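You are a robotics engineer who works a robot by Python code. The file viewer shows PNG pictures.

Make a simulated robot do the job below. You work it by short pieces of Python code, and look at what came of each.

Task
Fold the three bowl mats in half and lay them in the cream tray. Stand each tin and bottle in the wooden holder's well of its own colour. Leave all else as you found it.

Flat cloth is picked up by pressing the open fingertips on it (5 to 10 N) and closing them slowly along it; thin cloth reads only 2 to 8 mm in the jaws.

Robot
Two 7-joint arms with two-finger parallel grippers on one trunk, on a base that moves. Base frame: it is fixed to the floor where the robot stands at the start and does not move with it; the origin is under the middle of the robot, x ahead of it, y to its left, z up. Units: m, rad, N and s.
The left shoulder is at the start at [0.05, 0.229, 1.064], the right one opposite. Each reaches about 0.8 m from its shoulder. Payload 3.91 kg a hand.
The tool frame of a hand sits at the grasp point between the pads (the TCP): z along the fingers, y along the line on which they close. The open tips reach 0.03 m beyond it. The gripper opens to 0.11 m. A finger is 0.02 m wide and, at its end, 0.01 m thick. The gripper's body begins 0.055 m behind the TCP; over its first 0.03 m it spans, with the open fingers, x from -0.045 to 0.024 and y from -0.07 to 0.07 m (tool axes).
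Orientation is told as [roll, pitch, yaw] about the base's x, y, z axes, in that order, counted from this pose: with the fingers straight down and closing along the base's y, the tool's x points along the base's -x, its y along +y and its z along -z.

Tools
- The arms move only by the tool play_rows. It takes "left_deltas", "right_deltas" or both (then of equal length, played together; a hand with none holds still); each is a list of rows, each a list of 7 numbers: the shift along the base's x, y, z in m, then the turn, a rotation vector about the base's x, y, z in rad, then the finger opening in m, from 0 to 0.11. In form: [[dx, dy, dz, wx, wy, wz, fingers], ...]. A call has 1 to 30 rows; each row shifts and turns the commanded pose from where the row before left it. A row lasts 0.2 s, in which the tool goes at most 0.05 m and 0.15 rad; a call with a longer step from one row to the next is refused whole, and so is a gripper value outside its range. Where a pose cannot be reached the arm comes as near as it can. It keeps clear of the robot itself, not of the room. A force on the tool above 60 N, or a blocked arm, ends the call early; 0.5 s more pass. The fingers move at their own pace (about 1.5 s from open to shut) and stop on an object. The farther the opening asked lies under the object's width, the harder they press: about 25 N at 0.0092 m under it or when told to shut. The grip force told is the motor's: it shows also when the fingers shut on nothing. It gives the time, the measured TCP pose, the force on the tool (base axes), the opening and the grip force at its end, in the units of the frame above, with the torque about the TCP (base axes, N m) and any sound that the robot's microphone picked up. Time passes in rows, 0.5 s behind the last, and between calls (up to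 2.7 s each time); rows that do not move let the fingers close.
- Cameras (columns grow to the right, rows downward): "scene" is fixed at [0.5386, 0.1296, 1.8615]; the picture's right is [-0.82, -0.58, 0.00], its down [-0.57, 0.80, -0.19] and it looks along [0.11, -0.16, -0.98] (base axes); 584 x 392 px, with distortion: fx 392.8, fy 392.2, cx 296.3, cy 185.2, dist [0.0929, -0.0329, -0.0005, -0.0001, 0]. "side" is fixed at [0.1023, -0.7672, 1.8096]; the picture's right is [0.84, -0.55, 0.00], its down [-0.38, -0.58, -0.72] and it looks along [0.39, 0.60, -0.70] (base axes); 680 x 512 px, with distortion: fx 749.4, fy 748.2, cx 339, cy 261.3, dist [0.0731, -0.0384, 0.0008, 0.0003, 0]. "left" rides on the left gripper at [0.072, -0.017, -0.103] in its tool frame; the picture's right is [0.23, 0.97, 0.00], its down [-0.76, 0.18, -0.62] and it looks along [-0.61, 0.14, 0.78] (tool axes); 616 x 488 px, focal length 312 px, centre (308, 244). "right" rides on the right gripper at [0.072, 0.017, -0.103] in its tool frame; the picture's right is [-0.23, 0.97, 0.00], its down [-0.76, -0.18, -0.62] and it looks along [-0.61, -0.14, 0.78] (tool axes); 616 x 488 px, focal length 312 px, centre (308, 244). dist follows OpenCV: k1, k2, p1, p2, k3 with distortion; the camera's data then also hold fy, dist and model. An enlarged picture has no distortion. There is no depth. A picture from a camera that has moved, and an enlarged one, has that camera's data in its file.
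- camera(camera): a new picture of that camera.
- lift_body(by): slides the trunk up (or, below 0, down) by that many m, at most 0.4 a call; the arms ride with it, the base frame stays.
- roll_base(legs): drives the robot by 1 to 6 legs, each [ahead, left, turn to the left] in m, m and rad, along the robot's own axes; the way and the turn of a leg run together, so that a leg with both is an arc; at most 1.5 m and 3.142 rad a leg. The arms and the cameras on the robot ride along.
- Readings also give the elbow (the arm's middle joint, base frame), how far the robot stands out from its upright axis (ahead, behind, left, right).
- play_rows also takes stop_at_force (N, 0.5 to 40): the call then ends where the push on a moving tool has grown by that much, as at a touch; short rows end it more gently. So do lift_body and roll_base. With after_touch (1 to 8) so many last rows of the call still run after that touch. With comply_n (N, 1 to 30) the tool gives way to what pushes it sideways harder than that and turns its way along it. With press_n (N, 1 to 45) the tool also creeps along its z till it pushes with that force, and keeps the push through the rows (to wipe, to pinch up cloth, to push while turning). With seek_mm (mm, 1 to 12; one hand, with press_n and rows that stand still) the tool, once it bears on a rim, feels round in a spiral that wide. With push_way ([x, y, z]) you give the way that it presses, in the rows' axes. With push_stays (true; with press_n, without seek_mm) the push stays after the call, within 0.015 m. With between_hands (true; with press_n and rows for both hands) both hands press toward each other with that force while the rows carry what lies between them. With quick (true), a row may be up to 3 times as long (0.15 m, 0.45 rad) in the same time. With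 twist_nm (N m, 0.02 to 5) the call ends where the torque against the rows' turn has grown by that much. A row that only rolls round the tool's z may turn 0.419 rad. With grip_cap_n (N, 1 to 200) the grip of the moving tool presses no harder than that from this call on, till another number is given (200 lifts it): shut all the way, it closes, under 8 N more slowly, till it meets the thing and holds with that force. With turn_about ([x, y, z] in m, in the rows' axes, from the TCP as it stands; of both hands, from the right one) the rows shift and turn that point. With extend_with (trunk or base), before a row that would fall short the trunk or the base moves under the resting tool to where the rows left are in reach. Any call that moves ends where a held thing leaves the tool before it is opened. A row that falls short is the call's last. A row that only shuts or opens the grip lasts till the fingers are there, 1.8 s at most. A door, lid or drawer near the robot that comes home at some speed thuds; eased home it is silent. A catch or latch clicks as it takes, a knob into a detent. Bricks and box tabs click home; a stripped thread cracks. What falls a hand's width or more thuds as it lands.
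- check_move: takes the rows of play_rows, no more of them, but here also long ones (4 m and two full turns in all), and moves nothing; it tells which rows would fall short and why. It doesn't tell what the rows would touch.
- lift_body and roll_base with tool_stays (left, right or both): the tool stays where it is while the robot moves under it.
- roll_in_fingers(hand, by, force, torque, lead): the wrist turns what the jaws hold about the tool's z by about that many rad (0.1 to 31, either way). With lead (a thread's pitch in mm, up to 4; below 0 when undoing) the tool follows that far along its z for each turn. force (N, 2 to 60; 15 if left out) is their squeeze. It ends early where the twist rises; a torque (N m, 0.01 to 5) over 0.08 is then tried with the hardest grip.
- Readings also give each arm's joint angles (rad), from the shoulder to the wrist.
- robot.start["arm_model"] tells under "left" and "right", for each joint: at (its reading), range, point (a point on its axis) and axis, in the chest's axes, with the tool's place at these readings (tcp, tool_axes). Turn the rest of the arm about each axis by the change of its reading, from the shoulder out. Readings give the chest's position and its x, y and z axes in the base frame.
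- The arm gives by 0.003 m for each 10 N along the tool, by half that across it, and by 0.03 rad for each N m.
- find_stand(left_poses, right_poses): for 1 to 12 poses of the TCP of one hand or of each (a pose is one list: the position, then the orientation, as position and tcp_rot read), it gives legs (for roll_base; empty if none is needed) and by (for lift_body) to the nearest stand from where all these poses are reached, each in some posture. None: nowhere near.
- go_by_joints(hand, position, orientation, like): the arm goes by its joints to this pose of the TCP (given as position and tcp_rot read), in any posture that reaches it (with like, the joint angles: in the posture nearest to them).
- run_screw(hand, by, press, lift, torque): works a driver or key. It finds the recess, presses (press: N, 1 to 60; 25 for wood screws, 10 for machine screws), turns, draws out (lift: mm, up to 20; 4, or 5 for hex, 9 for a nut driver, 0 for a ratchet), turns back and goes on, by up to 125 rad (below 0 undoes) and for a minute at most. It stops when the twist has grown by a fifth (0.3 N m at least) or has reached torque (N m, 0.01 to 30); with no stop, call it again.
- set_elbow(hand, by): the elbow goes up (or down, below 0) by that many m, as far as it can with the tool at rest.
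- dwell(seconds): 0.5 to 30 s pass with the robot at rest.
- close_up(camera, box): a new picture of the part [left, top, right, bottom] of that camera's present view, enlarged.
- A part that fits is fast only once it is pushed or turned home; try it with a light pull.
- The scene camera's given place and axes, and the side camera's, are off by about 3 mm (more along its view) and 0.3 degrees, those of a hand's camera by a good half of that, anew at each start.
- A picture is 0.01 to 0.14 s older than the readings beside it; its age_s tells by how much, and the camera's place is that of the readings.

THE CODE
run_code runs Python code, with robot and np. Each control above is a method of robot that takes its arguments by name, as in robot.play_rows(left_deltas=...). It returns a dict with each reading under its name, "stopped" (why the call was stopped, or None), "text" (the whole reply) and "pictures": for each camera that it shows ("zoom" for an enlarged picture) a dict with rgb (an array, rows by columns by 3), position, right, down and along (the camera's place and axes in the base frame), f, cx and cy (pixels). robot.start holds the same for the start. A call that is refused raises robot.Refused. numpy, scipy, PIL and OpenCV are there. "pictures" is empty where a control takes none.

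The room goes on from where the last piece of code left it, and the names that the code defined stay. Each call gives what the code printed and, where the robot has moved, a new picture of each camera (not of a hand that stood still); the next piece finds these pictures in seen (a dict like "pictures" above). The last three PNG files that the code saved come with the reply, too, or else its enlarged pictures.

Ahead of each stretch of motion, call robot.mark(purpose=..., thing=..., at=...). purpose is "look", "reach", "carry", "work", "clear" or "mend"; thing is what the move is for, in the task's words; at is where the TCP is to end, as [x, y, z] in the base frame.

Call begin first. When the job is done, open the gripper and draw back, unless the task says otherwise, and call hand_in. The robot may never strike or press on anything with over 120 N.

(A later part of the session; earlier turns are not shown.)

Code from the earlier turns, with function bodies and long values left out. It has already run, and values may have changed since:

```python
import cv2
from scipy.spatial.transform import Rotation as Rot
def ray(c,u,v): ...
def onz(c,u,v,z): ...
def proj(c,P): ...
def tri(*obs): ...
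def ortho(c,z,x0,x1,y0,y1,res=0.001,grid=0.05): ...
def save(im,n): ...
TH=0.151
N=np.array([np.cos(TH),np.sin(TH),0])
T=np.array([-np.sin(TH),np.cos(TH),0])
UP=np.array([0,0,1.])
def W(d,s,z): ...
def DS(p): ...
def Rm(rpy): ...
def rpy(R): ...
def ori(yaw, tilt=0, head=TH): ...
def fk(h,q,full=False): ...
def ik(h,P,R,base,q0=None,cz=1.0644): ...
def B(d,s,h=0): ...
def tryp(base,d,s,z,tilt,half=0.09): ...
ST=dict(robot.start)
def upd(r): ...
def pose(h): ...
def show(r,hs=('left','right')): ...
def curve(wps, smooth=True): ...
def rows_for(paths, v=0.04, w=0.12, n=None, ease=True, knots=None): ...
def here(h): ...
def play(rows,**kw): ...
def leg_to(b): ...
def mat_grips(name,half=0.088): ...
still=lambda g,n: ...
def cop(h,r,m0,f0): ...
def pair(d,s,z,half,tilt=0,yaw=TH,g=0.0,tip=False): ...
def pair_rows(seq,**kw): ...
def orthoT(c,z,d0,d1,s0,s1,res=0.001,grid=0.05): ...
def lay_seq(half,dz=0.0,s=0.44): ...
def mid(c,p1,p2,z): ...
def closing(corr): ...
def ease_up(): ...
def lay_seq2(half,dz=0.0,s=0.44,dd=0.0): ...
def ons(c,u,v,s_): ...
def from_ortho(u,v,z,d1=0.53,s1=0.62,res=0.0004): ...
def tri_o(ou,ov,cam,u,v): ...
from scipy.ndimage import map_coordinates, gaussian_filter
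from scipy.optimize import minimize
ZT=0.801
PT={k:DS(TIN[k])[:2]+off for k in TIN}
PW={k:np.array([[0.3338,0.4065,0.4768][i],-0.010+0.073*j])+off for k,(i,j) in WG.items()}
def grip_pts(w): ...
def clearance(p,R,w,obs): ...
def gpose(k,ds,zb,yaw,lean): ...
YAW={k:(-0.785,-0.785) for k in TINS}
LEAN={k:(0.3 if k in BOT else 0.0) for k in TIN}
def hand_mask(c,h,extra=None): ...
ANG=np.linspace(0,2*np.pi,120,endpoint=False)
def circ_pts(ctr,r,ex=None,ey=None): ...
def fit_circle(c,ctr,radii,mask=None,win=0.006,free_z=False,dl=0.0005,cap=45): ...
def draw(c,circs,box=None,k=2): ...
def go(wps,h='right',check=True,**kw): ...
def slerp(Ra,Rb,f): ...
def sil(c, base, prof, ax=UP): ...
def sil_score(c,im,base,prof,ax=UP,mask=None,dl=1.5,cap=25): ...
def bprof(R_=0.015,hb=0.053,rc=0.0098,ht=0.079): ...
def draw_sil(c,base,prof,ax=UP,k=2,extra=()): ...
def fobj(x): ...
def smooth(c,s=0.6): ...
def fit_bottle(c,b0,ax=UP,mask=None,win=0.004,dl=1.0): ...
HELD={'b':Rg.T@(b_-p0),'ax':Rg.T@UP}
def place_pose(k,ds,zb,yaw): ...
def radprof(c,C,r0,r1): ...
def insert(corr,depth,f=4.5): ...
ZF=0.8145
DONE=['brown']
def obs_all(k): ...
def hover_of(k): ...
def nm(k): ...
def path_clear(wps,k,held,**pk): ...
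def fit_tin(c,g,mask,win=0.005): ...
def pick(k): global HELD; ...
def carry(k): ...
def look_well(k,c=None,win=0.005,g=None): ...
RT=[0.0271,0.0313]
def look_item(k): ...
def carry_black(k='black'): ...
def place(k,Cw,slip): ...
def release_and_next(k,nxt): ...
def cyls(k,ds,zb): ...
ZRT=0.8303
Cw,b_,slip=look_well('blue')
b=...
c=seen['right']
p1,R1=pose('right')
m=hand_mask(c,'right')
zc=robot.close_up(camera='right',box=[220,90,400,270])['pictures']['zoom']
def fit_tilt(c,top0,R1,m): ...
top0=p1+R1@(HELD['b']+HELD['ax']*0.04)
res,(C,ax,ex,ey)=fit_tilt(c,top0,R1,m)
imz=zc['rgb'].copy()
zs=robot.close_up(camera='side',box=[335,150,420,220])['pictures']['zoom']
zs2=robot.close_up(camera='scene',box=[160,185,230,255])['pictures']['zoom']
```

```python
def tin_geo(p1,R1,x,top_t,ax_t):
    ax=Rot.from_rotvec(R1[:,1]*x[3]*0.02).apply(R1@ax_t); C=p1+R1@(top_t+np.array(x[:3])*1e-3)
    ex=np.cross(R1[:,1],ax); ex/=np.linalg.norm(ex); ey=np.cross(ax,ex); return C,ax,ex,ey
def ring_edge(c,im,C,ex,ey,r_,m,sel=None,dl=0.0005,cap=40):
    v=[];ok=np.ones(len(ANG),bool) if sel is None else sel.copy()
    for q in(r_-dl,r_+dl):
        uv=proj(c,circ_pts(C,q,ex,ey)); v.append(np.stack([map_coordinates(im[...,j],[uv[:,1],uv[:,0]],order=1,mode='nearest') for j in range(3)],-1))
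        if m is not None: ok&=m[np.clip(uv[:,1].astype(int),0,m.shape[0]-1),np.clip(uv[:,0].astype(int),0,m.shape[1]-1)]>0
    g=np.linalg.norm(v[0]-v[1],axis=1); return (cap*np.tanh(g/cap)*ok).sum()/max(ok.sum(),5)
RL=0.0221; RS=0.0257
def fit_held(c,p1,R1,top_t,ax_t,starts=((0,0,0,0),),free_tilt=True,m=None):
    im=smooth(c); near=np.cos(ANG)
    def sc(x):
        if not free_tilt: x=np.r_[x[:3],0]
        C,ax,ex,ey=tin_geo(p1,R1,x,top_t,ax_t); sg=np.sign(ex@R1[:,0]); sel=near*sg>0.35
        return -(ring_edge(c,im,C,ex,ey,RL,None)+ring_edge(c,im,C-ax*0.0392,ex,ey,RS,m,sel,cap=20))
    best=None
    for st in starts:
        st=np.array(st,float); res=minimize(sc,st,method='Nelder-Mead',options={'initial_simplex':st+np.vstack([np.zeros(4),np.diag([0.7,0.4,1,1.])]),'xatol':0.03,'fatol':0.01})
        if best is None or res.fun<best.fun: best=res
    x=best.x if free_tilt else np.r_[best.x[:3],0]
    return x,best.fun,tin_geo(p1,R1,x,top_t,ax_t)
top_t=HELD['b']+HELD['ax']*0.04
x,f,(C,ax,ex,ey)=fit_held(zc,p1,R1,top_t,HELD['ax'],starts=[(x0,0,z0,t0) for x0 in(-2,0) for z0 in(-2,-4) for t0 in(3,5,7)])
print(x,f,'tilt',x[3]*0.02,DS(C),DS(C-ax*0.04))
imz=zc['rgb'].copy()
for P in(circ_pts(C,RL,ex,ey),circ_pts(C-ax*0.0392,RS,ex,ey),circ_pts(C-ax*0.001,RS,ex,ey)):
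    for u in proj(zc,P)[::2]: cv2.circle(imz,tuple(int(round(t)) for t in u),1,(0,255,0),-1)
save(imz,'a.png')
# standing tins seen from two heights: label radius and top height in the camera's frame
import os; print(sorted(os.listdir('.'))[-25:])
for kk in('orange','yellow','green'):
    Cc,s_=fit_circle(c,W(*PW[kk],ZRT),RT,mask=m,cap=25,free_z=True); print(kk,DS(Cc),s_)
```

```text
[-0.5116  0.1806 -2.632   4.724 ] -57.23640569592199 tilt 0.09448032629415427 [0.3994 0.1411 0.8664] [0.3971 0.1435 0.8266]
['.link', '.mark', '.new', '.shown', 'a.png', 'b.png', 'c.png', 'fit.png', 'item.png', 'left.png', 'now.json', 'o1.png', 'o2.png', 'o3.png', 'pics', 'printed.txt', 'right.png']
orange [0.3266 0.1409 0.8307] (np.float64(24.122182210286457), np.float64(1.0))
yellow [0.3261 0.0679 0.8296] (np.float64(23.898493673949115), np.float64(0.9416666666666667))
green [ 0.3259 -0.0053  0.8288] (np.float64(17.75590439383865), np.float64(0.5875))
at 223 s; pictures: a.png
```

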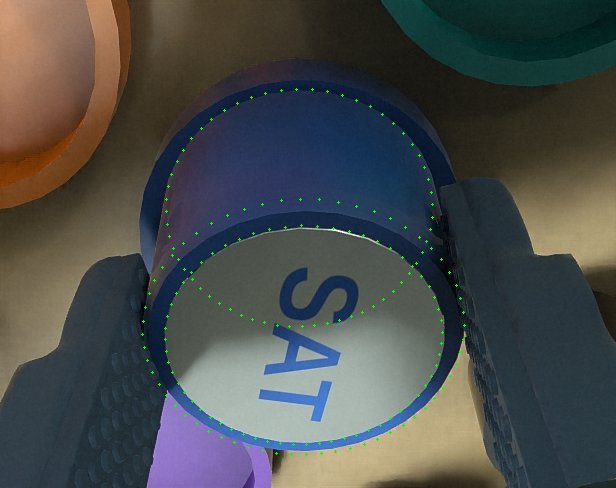

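```python
robot.mark(purpose='mend',thing='blue tin',at=list(p1+UP*0.01))
x2=x.copy(); x2[3]=5.2
C,ax,ex,ey=tin_geo(p1,R1,x2,top_t,HELD['ax'])
HELD={'b':R1.T@(C-ax*0.04-p1),'ax':R1.T@ax}; print(HELD)
rv=np.cross(ax,UP); Rn=Rot.from_rotvec(rv/np.linalg.norm(rv)*np.arcsin(np.linalg.norm(rv))).as_matrix()@R1
away=-R1[:,0]*[1,1,0]; away/=np.linalg.norm(away)
Wc=W(0.3992,0.1407,ZRT)
pn=Wc+UP*0.007+away*0.0006-Rn@HELD['b']
r=go([(p1+UP*0.008,R1,0.0),(pn,Rn,0.0)],n=6); show(r,['right'])
p1,R1=pose('right'); zc=robot.close_up(camera='right',box=[220,90,400,270])['pictures']['zoom']; c=robot.camera(camera='right')['pictures']['right']
top_t=HELD['b']+HELD['ax']*0.04
x,f,(C,ax,ex,ey)=fit_held(zc,p1,R1,top_t,HELD['ax'],starts=[(0,0,0,t0) for t0 in(-1,0,1)]); print(x,f,'axis',ax@N,ax@T,'base',DS(C-ax*0.04))
mm=hand_mask(zc,'right',extra=[np.vstack([circ_pts(C-ax*0.04,0.0265),circ_pts(C,0.0265)])])
C2,s2=fit_circle(zc,Wc,RT,mask=mm,win=0.002,cap=25); print('well',DS(C2),s2)
imz=zc['rgb'].copy()
for P in(circ_pts(C,RL,ex,ey),circ_pts(C-ax*0.0392,RS,ex,ey),circ_pts(C2,RT[0]),circ_pts(C2,RT[1])):
    for u in proj(zc,P)[::2]: cv2.circle(imz,tuple(int(round(t)) for t in u),1,(0,255,0),-1)
save(np.hstack([zc['rgb'],imz]),'a.png')
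zs=robot.close_up(camera='side',box=[335,150,420,220])['pictures']['zoom']; save(zs['rgb'],'b.png')
```

```text
{'b': array([ 0.0022, -0.0002,  0.0485]), 'ax': array([-0.0968, -0.    , -0.9953])}
t 224.5 stopped None base [0.2108, 0.0659, 0.708] chest z 1.0678
  right dsz [0.3973 0.1421 0.886 ] rot [-0.003, -0.094, -0.632] F [-0.1, -0.2, -0.8] w 0.0497 g 11.7 q [1.646, 0.771, -1.665, 1.419, -1.597, 1.578, -1.162]
  | right joints allow a turn about the tool's z of: [4.189, -1.745] / stops so far: 1
[-0.1936  0.4245 -0.1468 -0.4431] -58.52360129931294 axis -0.002047233509210422 0.006253505344683096 base [0.3994 0.1401 0.8377]
well [0.3993 0.1407 0.8303] (np.float64(20.62874200994318), np.float64(0.4583333333333333))
at 225 s; pictures: scene, right, side, a.png, b.png
```

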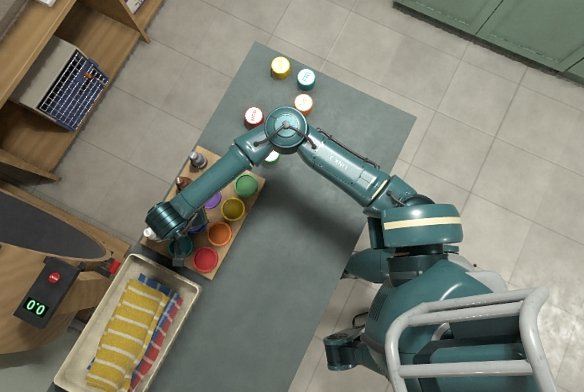

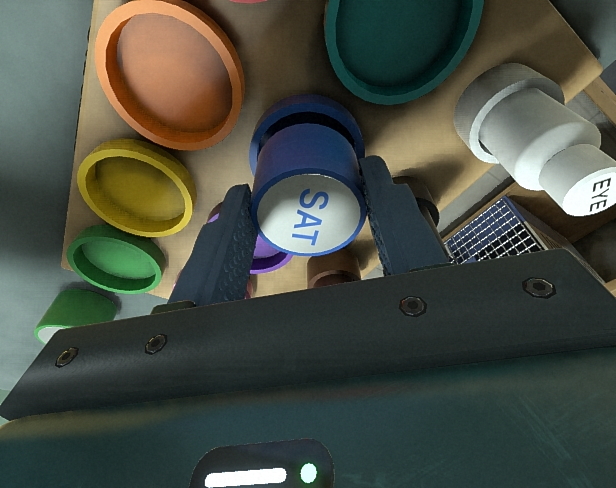

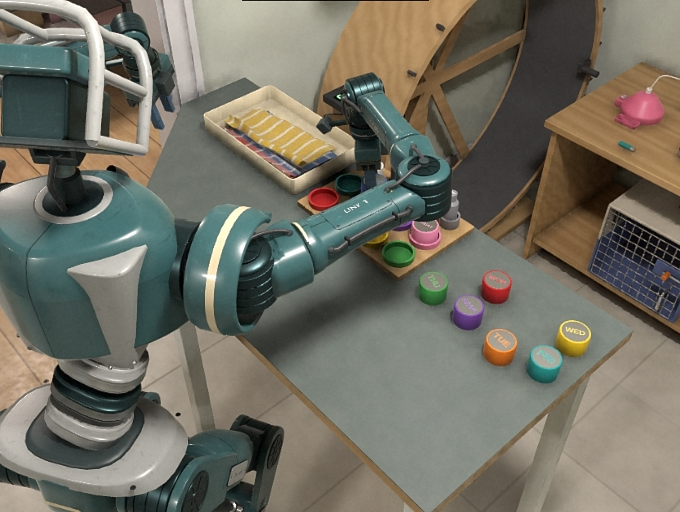

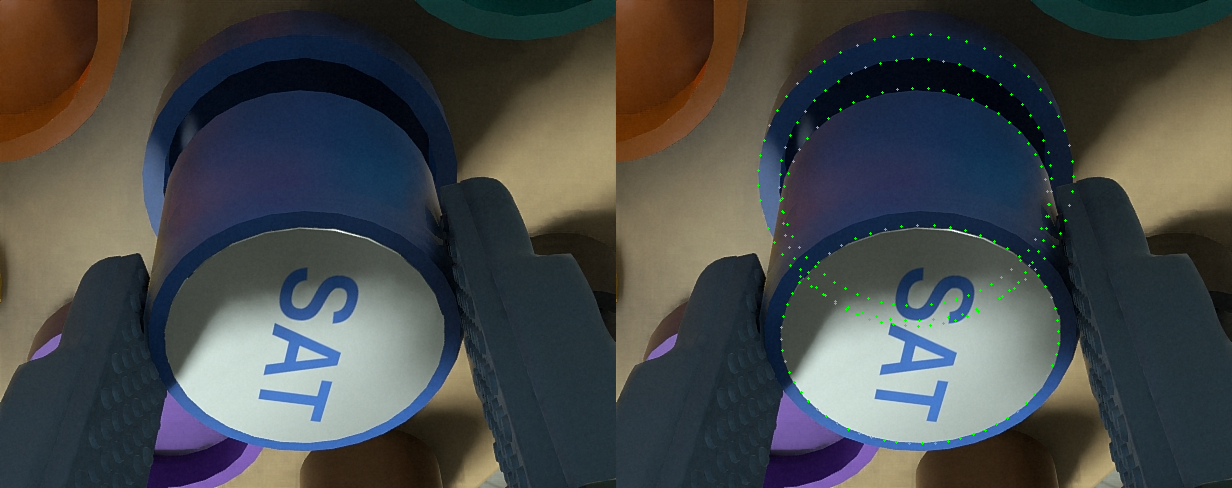

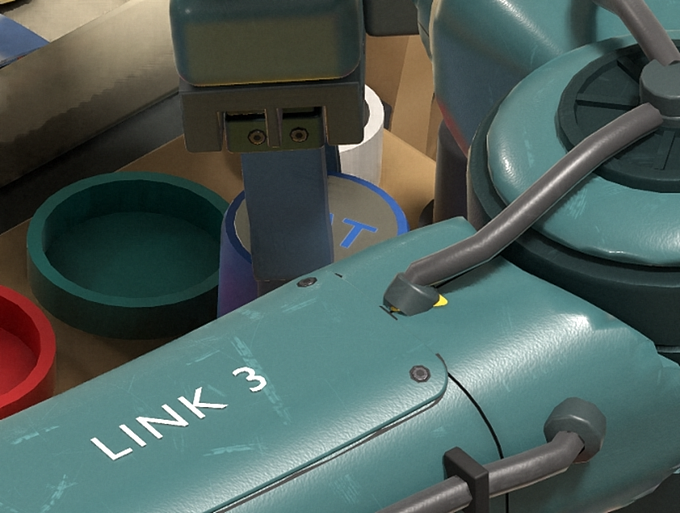

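```python
HELD={'b':R1.T@(C-ax*0.04-p1),'ax':R1.T@ax}
def insert(corr,depth,f=3.0):
    rows=[[float(corr[0]),float(corr[1]),-0.002,0,0,0,0.0],[0,0,-0.002,0,0,0,0.0],[0,0,-0.002,0,0,0,0.0],[0,0,-0.003,0,0,0,0.0]]; left=depth-0.009
    n=max(1,int(np.ceil(left/0.004))); rows+=[[0,0,-left/n,0,0,0,0.0]]*n
    r=play({'right_deltas':rows},stop_at_force=f); p1,R1=pose('right'); return r,p1+R1@HELD['b']
bb=C-ax*0.04
robot.mark(purpose='carry',thing='blue tin',at=list(p1-UP*0.023))
r,bb=insert((C2+away*0.0008-bb)*[1,1,0],bb[2]-(ZF-0.004)); show(r,['right']); print('base',DS(bb))
zc=robot.close_up(camera='right',box=[220,90,400,270])['pictures']['zoom']
```

```text
t 226.9 stopped stopped in row 9 (right hand): the force on the tool changed by as much as was asked; the commanded pose now lies on the row's line, as far along as the tool got base [0.2108, 0.0659, 0.708] chest z 1.0678
  right dsz [0.3979 0.1429 0.8643] rot [-0.002, -0.094, -0.632] F [0.1, 0.0, 0.1] w 0.0497 g 11.9 q [1.607, 0.77, -1.674, 1.415, -1.62, 1.538, -1.159]
  | right joints allow a turn about the tool's z of: [4.189, -1.745] / stops so far: 1 / stopped in row 9 (right hand): the force on the tool changed by as much as was asked; the commanded pose now lies on the row's line, as far along as the tool got
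base [0.4001 0.1409 0.816 ]
at 227 s; pictures: scene, right, side, 308_zoom.png
```

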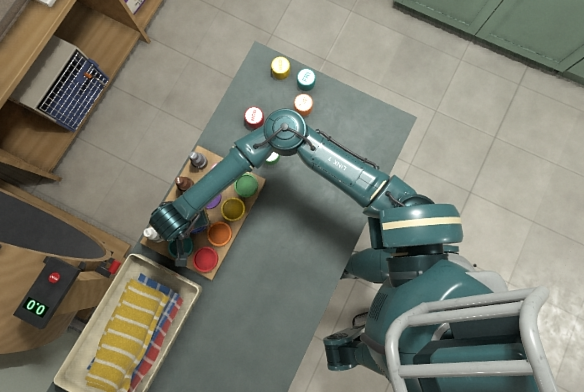

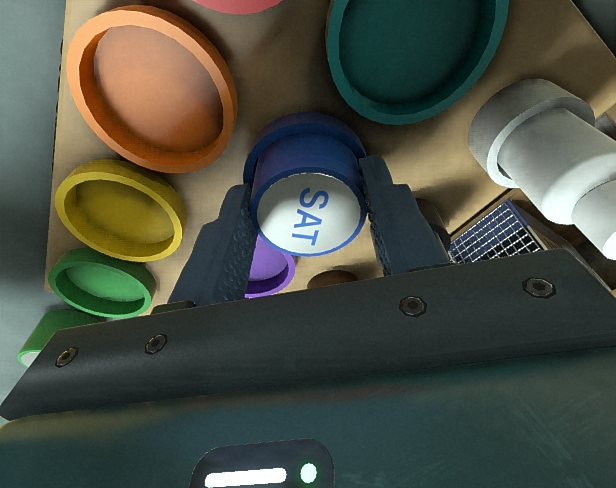

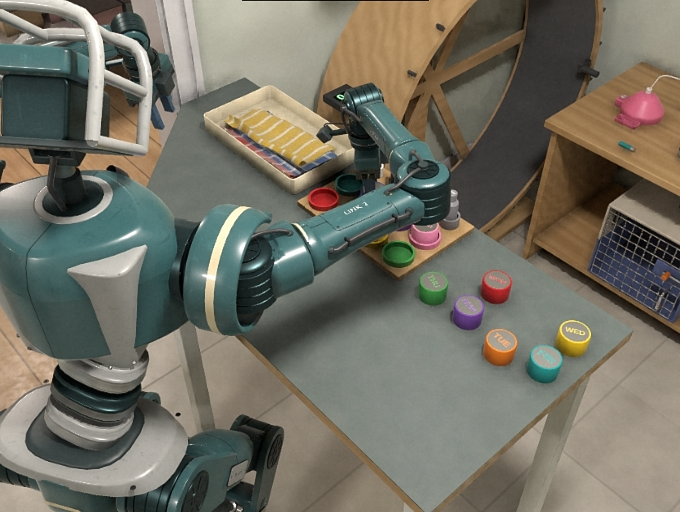

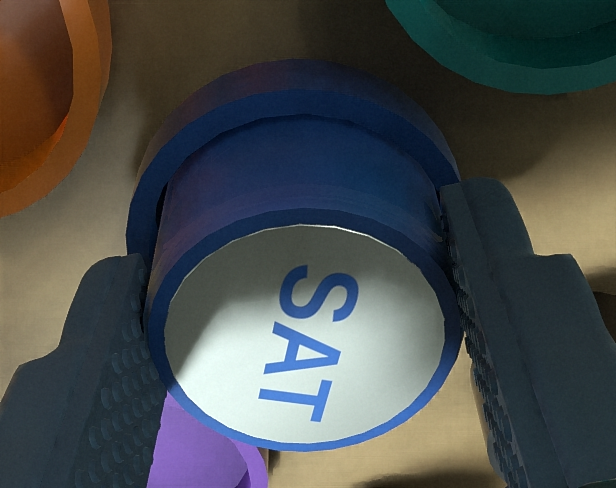

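```python
PW['blue']=DS(C2)[:2]; DONE.append('blue')
def low_look(k,Cw):
    p1,R1=pose('right'); zc=robot.close_up(camera='right',box=[220,90,400,270])['pictures']['zoom']; im=smooth(zc,0.9)
    bb=p1+R1@HELD['b']; ax=R1@HELD['ax']; ex=R1[:,0]-ax*(ax@R1[:,0]); ex/=np.linalg.norm(ex); ey=np.cross(ax,ex)
    mh=hand_mask(zc,'right'); sel=np.cos(ANG)>0.25
    f=lambda x:-ring_edge(zc,im,bb+ax*0.0008+(ex*x[0]+ey*x[1])*1e-3,ex,ey,RS,mh,sel,dl=0.0003,cap=20)
    gs=sorted((f([x,y]),x,y) for x in np.arange(-1.5,2.01,0.25) for y in(-0.8,-0.4,0,0.4,0.8)); st=np.array(gs[0][1:])
    res=minimize(f,st,method='Nelder-Mead',options={'initial_simplex':st+np.vstack([np.zeros(2),np.eye(2)*0.2]),'xatol':0.02,'fatol':0.01})
    b_=bb+(ex*res.x[0]+ey*res.x[1]*0.5)*1e-3
    mm=hand_mask(zc,'right',extra=[np.vstack([circ_pts(b_,0.0265),circ_pts(b_+ax*0.04,0.0265)])])
    C2,s2=fit_circle(zc,Cw,RT,mask=mm,win=0.002,cap=25,dl=0.0004)
    print('base edge shift',res.x,res.fun,'base',DS(b_),'well',DS(C2),s2,'before',DS(Cw))
    imz=zc['rgb'].copy()
    for P in(circ_pts(b_+ax*0.0008,RS,ex,ey)[sel],circ_pts(C2,RT[0]),circ_pts(C2,RT[1])):
        for u in proj(zc,P)[::2]: cv2.circle(imz,tuple(int(round(t)) for t in u),1,(0,255,0),-1)
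    save(imz,'fit.png'); return C2,b_,-ex*[1,1,0]
def place_tin(k,Cw):
    away=-ori(TH+YAW[k][1])[:,0]
    pp,Rp=place_pose(k,DS(Cw+away*0.001)[:2],ZRT+0.006,YAW[k][1])
    r=go([(pp,Rp,0.0)],n=5)
    C2,b_,away=low_look(k,Cw)
    tgt=(C2+Cw)/2 if np.linalg.norm(C2-Cw)<0.002 else Cw
    corr=(tgt+away*0.0008-b_)*[1,1,0]; print('corr',corr); assert np.linalg.norm(corr)<0.003
    r,bb=insert(corr,b_[2]-(ZF-0.004)); show(r,['right']); print('base',DS(bb))
    ok=abs(bb[2]-ZF)<0.0022 and r['stopped'] is not None
    if ok: PW[k]=DS(tgt)[:2]; DONE.append(k)
    return ok
release_and_next('blue','purple'); b,s_=look_item('purple')
```

```text
opened 0.0577 [0.0, -0.1, 0.1]
reach clearance (0.0154, 'tealW', 0)
t 230.6 stopped None base [0.2108, 0.0659, 0.708] chest z 1.069
  right dsz [ 0.3116 -0.1926  0.9067] rot [0.004, -0.002, -0.632] F [0.2, 0.0, 0.0] w 0.0637 g 0.1 q [1.758, 1.82, -1.627, 1.918, -1.573, 1.7, -1.707]
  | right joints allow a turn about the tool's z of: [4.712, -1.222] / stops so far: 1
purple at [ 0.3133 -0.193   0.841 ] (np.float64(34.349674479166666), np.float64(1.0)) guess [ 0.3119 -0.1924]
at 231 s; pictures: scene, right, side, item.png
```

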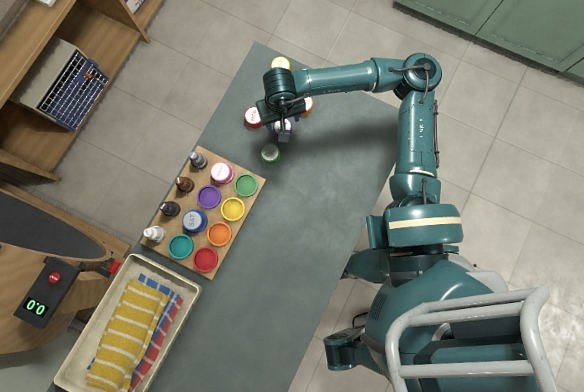

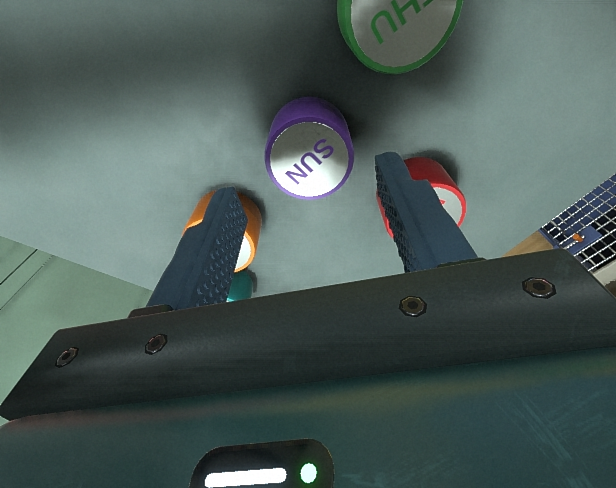

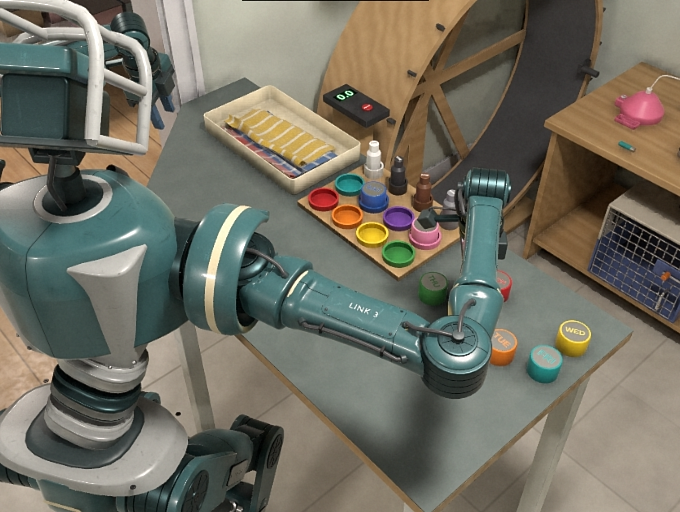

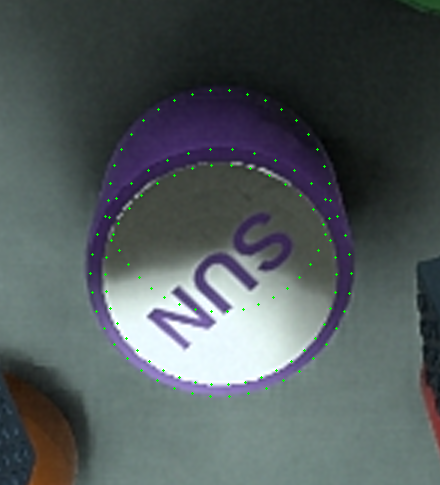

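```python
def pick(k):
    global HELD
    p,R=gpose(k,PT[k],ZT,YAW[k][0],LEAN[k]); wn=0.063
    cl=path_clear([(p,R,wn)],k,False,v=0.018); print('way down',cl); assert cl[0]>0.004
    r=go([(p-R[:,2]*0.028,R,wn),(p,R,wn)],v=0.018)
    r=play({'right_deltas':still(0.0,1)},grip_cap_n=16); show(r,['right'])
    if r['right_finger_force']<10: r=play({'right_deltas':still(0.0,1)}); show(r,['right'])
    assert abs(r['right_width']-0.0495)<0.003 and r['right_finger_force']>10
    c=robot.camera(camera='right')['pictures']['right']; p0,Rg=pose('right'); m=hand_mask(c,'right')
    C,s_=fit_tin(c,W(*PT[k],ZT+0.040),m,0.003); b_=C-UP*0.040
    HELD={'b':Rg.T@(b_-p0),'ax':Rg.T@UP}; print('in hand',HELD['b'],s_)
PT['purple']=DS(b)[:2]
pick('purple'); carry('purple'); Cw,b_,slip=look_well('purple')
```

```text
way down (0.0185, 'orange', 5)
t 233.2 stopped None base [0.2108, 0.0659, 0.708] chest z 1.0689
  right dsz [ 0.3132 -0.1924  0.8522] rot [-0.005, 0.0, -0.633] F [-0.1, -0.1, 0.1] w 0.0498 g 14.3 q [1.665, 1.813, -1.731, 1.908, -1.616, 1.518, -1.707]
  | right joints allow a turn about the tool's z of: [4.712, -1.222] / stops so far: 1
in hand [-0.001  -0.0002  0.0512] (np.float64(37.59433783373787), np.float64(0.8583333333333333))
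carry clearance (0.0226, 'held-pink', 10)
t 236.0 stopped None base [0.2108, 0.0659, 0.708] chest z 1.0671
  right dsz [0.3994 0.0686 0.9216] rot [-0.005, 0.0, -0.632] F [0.0, -0.1, -0.6] w 0.0497 g 14.6 q [1.698, 0.993, -1.614, 1.506, -1.504, 1.644, -1.293]
  | right joints allow a turn about the tool's z of: [4.189, -1.571] / stops so far: 1
well [0.399  0.0679 0.8303] (np.float64(18.739575393800813), np.float64(0.5125)) guess [0.399  0.0677] held at [0.3998 0.068  0.8704] slip [ 0.0003  0.0003 -0.    ] (np.float64(36.96173565204327), np.float64(0.8666666666666667))
at 236 s; pictures: scene, right, side, fit.png
```

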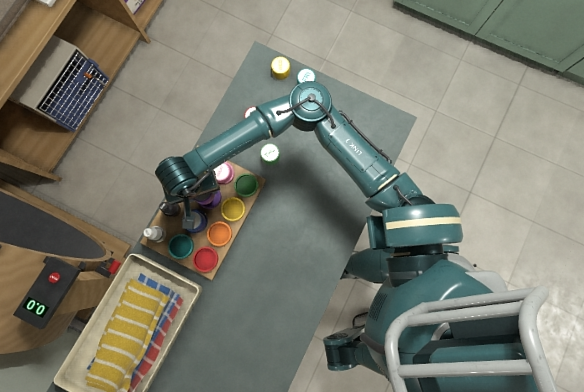

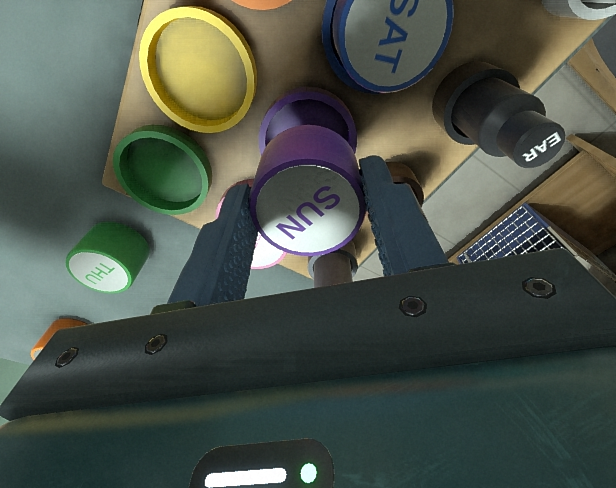

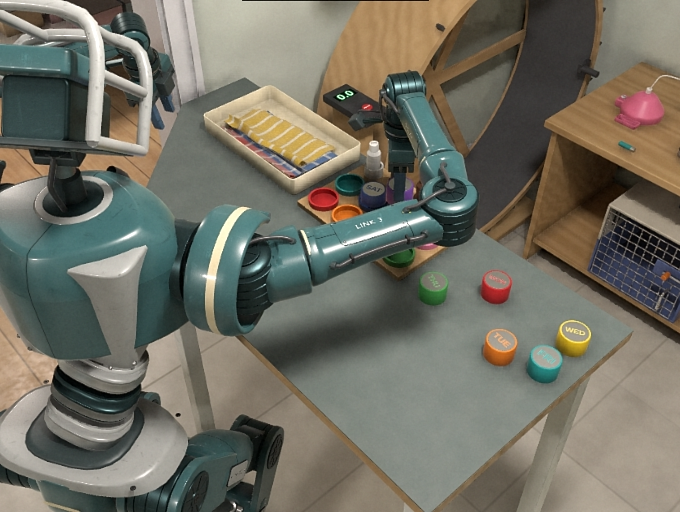

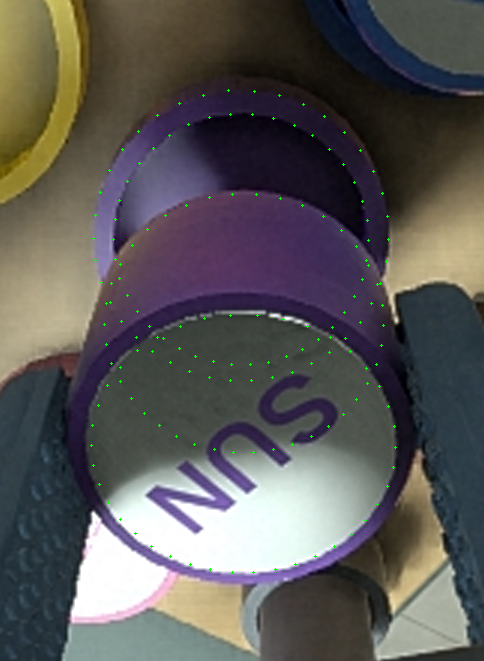

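```python
BIAS=0.0013
def place_tin(k,Cw):
    away=-ori(TH+YAW[k][1])[:,0]
    pp,Rp=place_pose(k,DS(Cw+away*0.0008)[:2],ZRT+0.006,YAW[k][1])
    r=go([(pp,Rp,0.0)],n=5)
    C2,b_,away=low_look(k,Cw)
    tgt=(C2+Cw)/2 if np.linalg.norm(C2-Cw)<0.002 else Cw
    corr=(tgt+away*BIAS-b_)*[1,1,0]; print('corr',corr); assert np.linalg.norm(corr)<0.003
    r,bb=insert(corr,b_[2]-(ZF-0.004)); show(r,['right']); print('base',DS(bb))
    ok=abs(bb[2]-ZF)<0.0022 and r['stopped'] is not None
    if ok: PW[k]=DS(tgt)[:2]; DONE.append(k)
    return ok
if place_tin('purple',Cw):
    release_and_next('purple','teal'); b,s_=look_item('teal')
```

```text
base edge shift [ 0.3046 -0.3637] -17.34709855621936 base [0.3986 0.0676 0.8366] well [0.3994 0.0677 0.8303] (np.float64(19.814872356376263), np.float64(0.4125)) before [0.399  0.0679 0.8303]
corr [ 0.0016 -0.0005 -0.    ]
t 239.7 stopped stopped in row 9 (right hand): the force on the tool changed by as much as was asked; the commanded pose now lies on the row's line, as far along as the tool got base [0.2108, 0.0659, 0.708] chest z 1.067
  right dsz [0.4004 0.0672 0.8663] rot [0.004, -0.002, -0.642] F [0.2, 0.1, 0.3] w 0.0497 g 15.3 q [1.593, 1.005, -1.637, 1.52, -1.559, 1.522, -1.283]
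  | right joints allow a turn about the tool's z of: [4.189, -1.571] / stops so far: 1 / stopped in row 9 (right hand): the force on the tool changed by as much as was asked; the commanded pose now lies on the row's line, as far along as the tool got
base [0.4012 0.0665 0.8151]
opened 0.0577 [0.1, 0.0, 0.3]
reach clearance (0.0149, 'pink', 1)
t 243.7 stopped None base [0.2108, 0.0659, 0.708] chest z 1.0666
  right dsz [ 0.3182 -0.3516  0.9068] rot [0.0, 0.002, -0.632] F [0.1, 0.0, 0.1] w 0.0637 g 0.0 q [1.714, 1.957, -1.55, 1.538, -1.63, 1.723, -2.231]
  | right joints allow a turn about the tool's z of: [5.236, -0.698] / stops so far: 1
teal at [ 0.3208 -0.352   0.841 ] (np.float64(31.520393880208335), np.float64(1.0)) guess [ 0.3191 -0.3515]
at 244 s; pictures: scene, right, side, fit.png, item.png
```

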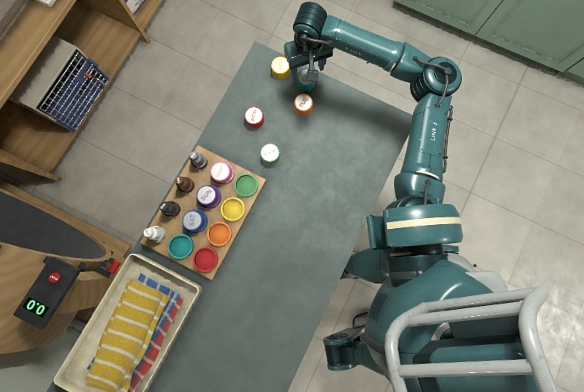

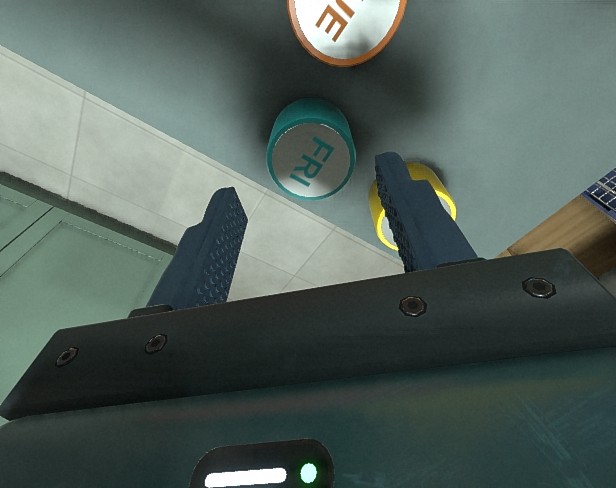

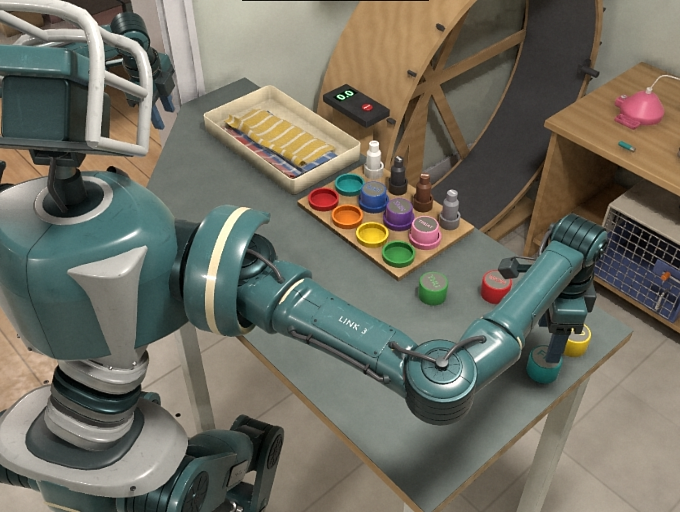

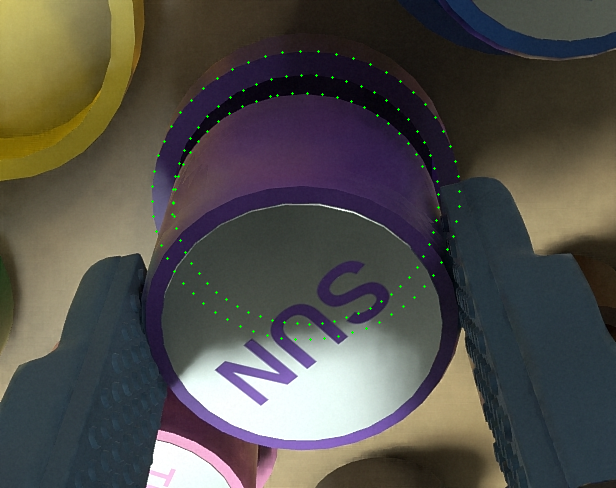

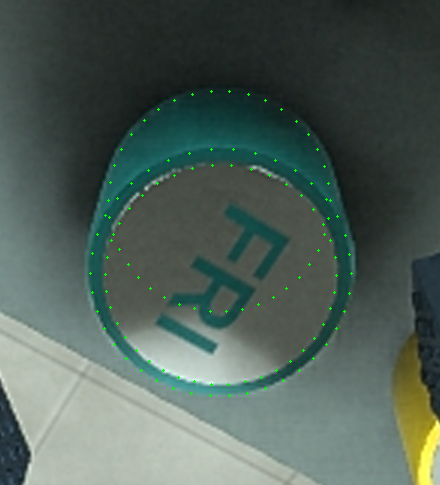

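```python
def place_tin(k,Cw):
    away=-ori(TH+YAW[k][1])[:,0]
    pp,Rp=place_pose(k,DS(Cw+away*0.0016)[:2],ZRT+0.006,YAW[k][1])
    r=go([(pp,Rp,0.0)],n=5)
    C2,b_,away=low_look(k,Cw)
    tgt=(C2+Cw)/2 if np.linalg.norm(C2-Cw)<0.002 else Cw
    corr=(tgt+away*BIAS-b_)*[1,1,0]; print('corr',corr); assert np.linalg.norm(corr)<0.003
    r,bb=insert(corr,b_[2]-(ZF-0.004)); show(r,['right']); print('base',DS(bb))
    ok=abs(bb[2]-ZF)<0.0022 and r['stopped'] is not None
    if ok: PW[k]=DS(tgt)[:2]; DONE.append(k)
    return ok
PT['teal']=DS(b)[:2]
pick('teal'); carry('teal'); Cw,b_,slip=look_well('teal')
```

```text
way down (0.0191, 'yellow', 5)
t 246.5 stopped None base [0.2108, 0.0659, 0.708] chest z 1.0666
  right dsz [ 0.3215 -0.3522  0.8523] rot [-0.002, 0.0, -0.635] F [0.1, -0.3, 0.3] w 0.0496 g 15.0 q [1.67, 1.955, -1.698, 1.525, -1.607, 1.534, -2.229]
  | right joints allow a turn about the tool's z of: [5.236, -0.698] / stops so far: 1
in hand [-0.0001 -0.0002  0.0513] (np.float64(33.54024969362745), np.float64(0.85))
carry clearance (0.0211, 'yellow', 0)
t 250.9 stopped None base [0.2108, 0.0659, 0.708] chest z 1.0676
  right dsz [0.399  0.2136 0.9214] rot [0.002, 0.002, -0.634] F [0.0, 0.1, -0.8] w 0.0496 g 14.5 q [1.648, 0.564, -1.56, 1.164, -1.531, 1.642, -1.203]
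  | right joints allow a turn about the tool's z of: [4.189, -1.745] / stops so far: 1
well [0.3995 0.214  0.8303] (np.float64(19.62625702156508), np.float64(0.5041666666666667)) guess [0.399  0.2133] held at [0.3989 0.2138 0.8701] slip [0.0001 0.0001 0.    ] (np.float64(35.781484566482845), np.float64(0.85))
at 251 s; pictures: scene, right, side, fit.png
```

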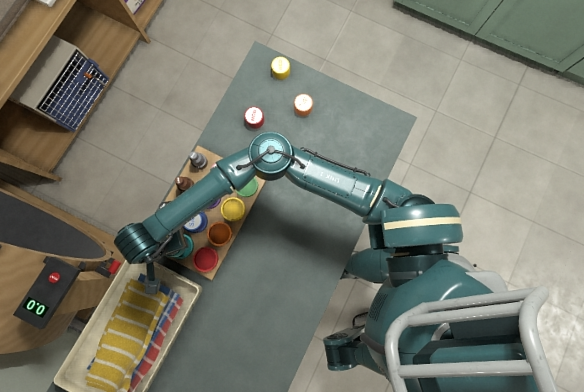

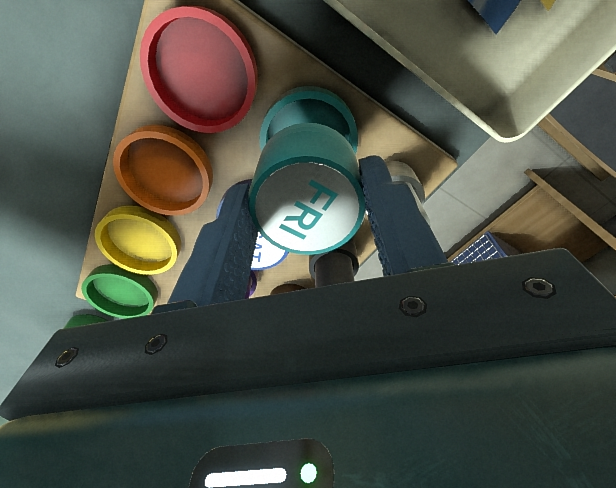

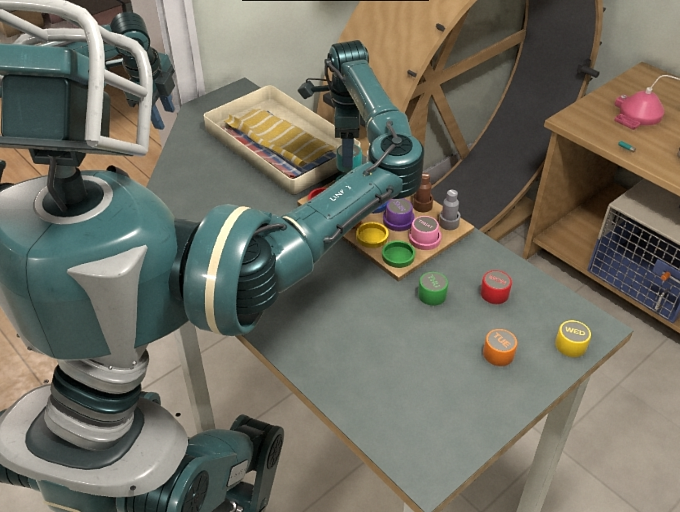

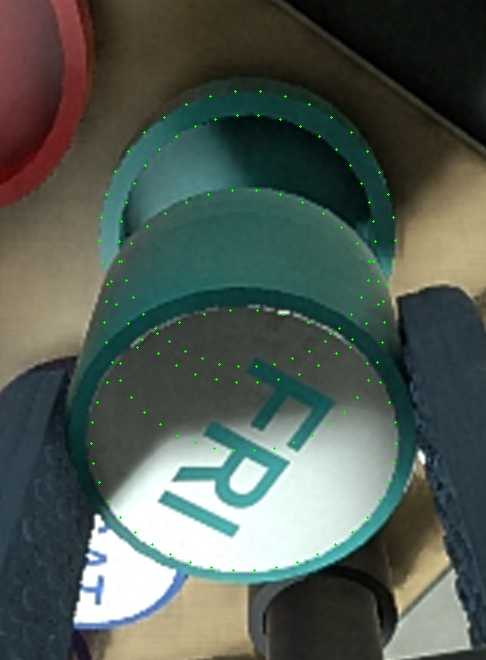

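```python
if place_tin('teal',Cw):
    release_and_next('teal','green'); b,s_=look_item('green')
```

```text
base edge shift [ 0.3391 -0.182 ] -16.422930549172793 base [0.4004 0.2131 0.8361] well [0.3998 0.2136 0.8303] (np.float64(21.504825106534092), np.float64(0.4583333333333333)) before [0.3995 0.214  0.8303]
corr [ 0.0002 -0.0002 -0.    ]
t 254.8 stopped stopped in row 9 (right hand): the force on the tool changed by as much as was asked; the commanded pose now lies on the row's line, as far along as the tool got base [0.2108, 0.0659, 0.708] chest z 1.0675
  right dsz [0.4009 0.2127 0.8661] rot [0.0, -0.005, -0.635] F [0.2, -0.1, 0.6] w 0.0496 g 14.2 q [1.559, 0.567, -1.587, 1.166, -1.576, 1.548, -1.204]
  | right joints allow a turn about the tool's z of: [4.189, -1.745] / stops so far: 1 / stopped in row 9 (right hand): the force on the tool changed by as much as was asked; the commanded pose now lies on the row's line, as far along as the tool got
base [0.401  0.2124 0.8148]
opened 0.0575 [0.2, 0.0, 0.0]
reach clearance (0.0147, 'blue', 1)
t 258.5 stopped None base [0.2108, 0.0659, 0.708] chest z 1.0676
  right dsz [ 0.3103 -0.111   0.9067] rot [0.005, 0.002, -0.632] F [-0.1, -0.1, 0.2] w 0.0636 g 0.0 q [1.588, 1.648, -1.491, 1.998, -1.531, 1.656, -1.454]
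  | right joints allow a turn about the tool's z of: [4.363, -1.396] / stops so far: 1
green at [ 0.3094 -0.1119  0.841 ] (np.float64(36.0209716796875), np.float64(1.0)) guess [ 0.3098 -0.1108]
at 258 s; pictures: scene, right, side, fit.png, item.png
```

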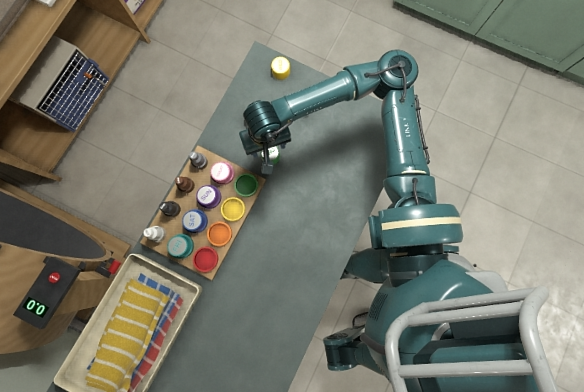

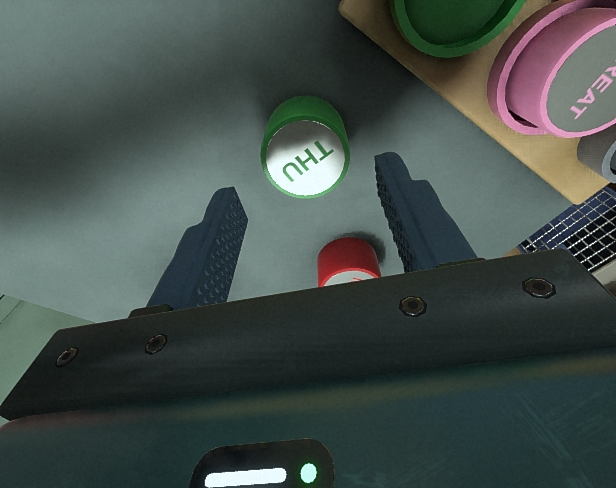

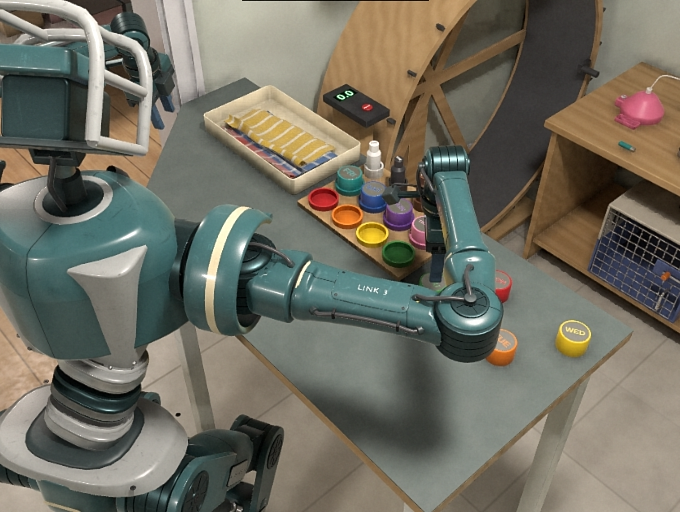

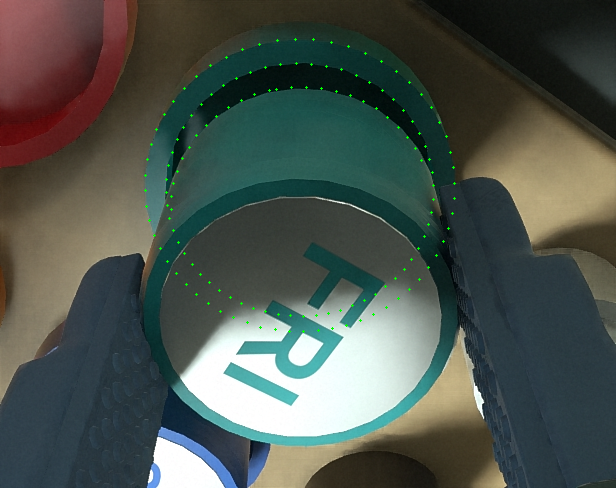

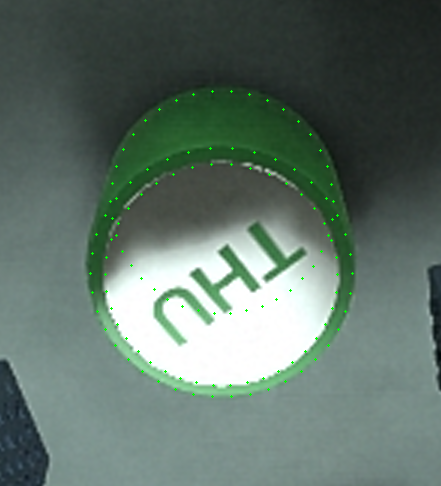

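```python
def do_tin(k,b,nxt):
    assert np.linalg.norm(DS(b)[:2]-PT[k])<0.0045
    PT[k]=DS(b)[:2]
    pick(k); carry(k); Cw,b_,slip=look_well(k)
    if np.linalg.norm(DS(Cw)[:2]-PW[k])>0.002 or np.linalg.norm(slip)>0.001: print('check the fit'); return None,Cw
    if not place_tin(k,Cw): print('not seated'); return None,Cw
    if nxt is None: return True,Cw
    release_and_next(k,nxt); return look_item(nxt)[0],Cw
b,Cw=do_tin('green',b,'yellow')
```

```text
way down (0.058, 'pinkW', 5)
t 261.2 stopped None base [0.2108, 0.0659, 0.708] chest z 1.0676
  right dsz [ 0.3094 -0.112   0.8523] rot [-0.004, 0.004, -0.634] F [-0.1, 0.0, 0.1] w 0.0496 g 14.7 q [1.482, 1.648, -1.571, 1.998, -1.597, 1.491, -1.454]
  | right joints allow a turn about the tool's z of: [4.363, -1.396] / stops so far: 1
in hand [-0.0008  0.0001  0.0513] (np.float64(37.94305597694175), np.float64(0.8583333333333333))
carry clearance (0.0271, 'held-pink', 6)
t 263.0 stopped None base [0.2108, 0.0659, 0.708] chest z 1.0676
  right dsz [ 0.3251 -0.0039  0.9212] rot [-0.002, -0.005, -0.634] F [-0.1, 0.0, -0.8] w 0.0496 g 14.7 q [1.648, 1.316, -1.518, 1.92, -1.513, 1.686, -1.199]
  | right joints allow a turn about the tool's z of: [4.189, -1.745] / stops so far: 1
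well [ 0.3254 -0.0049  0.8303] (np.float64(19.12185218685963), np.float64(0.5083333333333333)) guess [ 0.3262 -0.0051] held at [ 0.3259 -0.0049  0.8699] slip [-0.0003 -0.0002  0.    ] (np.float64(35.54149911917892), np.float64(0.85))
base edge shift [ 0.3328 -0.1117] -17.789055319393384 base [ 0.3269 -0.006   0.8367] well [ 0.326  -0.0053  0.8303] (np.float64(22.132740565708705), np.float64(0.4666666666666667)) before [ 0.3254 -0.0049  0.8303]
corr [-0.0003 -0.     -0.    ]
t 266.6 stopped stopped in row 9 (right hand): the force on the tool changed by as much as was asked; the commanded pose now lies on the row's line, as far along as the tool got base [0.2108, 0.0659, 0.708] chest z 1.0675
  right dsz [ 0.3261 -0.0061  0.8662] rot [0.002, 0.002, -0.634] F [0.1, 0.1, 0.5] w 0.0496 g 14.8 q [1.532, 1.332, -1.564, 1.925, -1.588, 1.543, -1.211]
  | right joints allow a turn about the tool's z of: [4.189, -1.745] / stops so far: 1 / stopped in row 9 (right hand): the force on the tool changed by as much as was asked; the commanded pose now lies on the row's line, as far along as the tool got
base [ 0.3267 -0.0064  0.8149]
opened 0.0575 [0.1, -0.1, 0.1]
reach clearance (0.016, 'pink', 1)
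t 270.5 stopped None base [0.2108, 0.0659, 0.708] chest z 1.0667
  right dsz [ 0.3992 -0.3504  0.9072] rot [0.005, 0.002, -0.632] F [-0.1, 0.1, 0.1] w 0.0636 g 0.0 q [1.569, 1.682, -1.463, 1.162, -1.609, 1.667, -2.33]
  | right joints allow a turn about the tool's z of: [5.236, -0.524] / stops so far: 1
yellow at [ 0.4011 -0.351   0.841 ] (np.float64(29.709488932291666), np.float64(1.0)) guess [ 0.3998 -0.3503]
at 270 s; pictures: scene, right, side, fit.png, item.png
```

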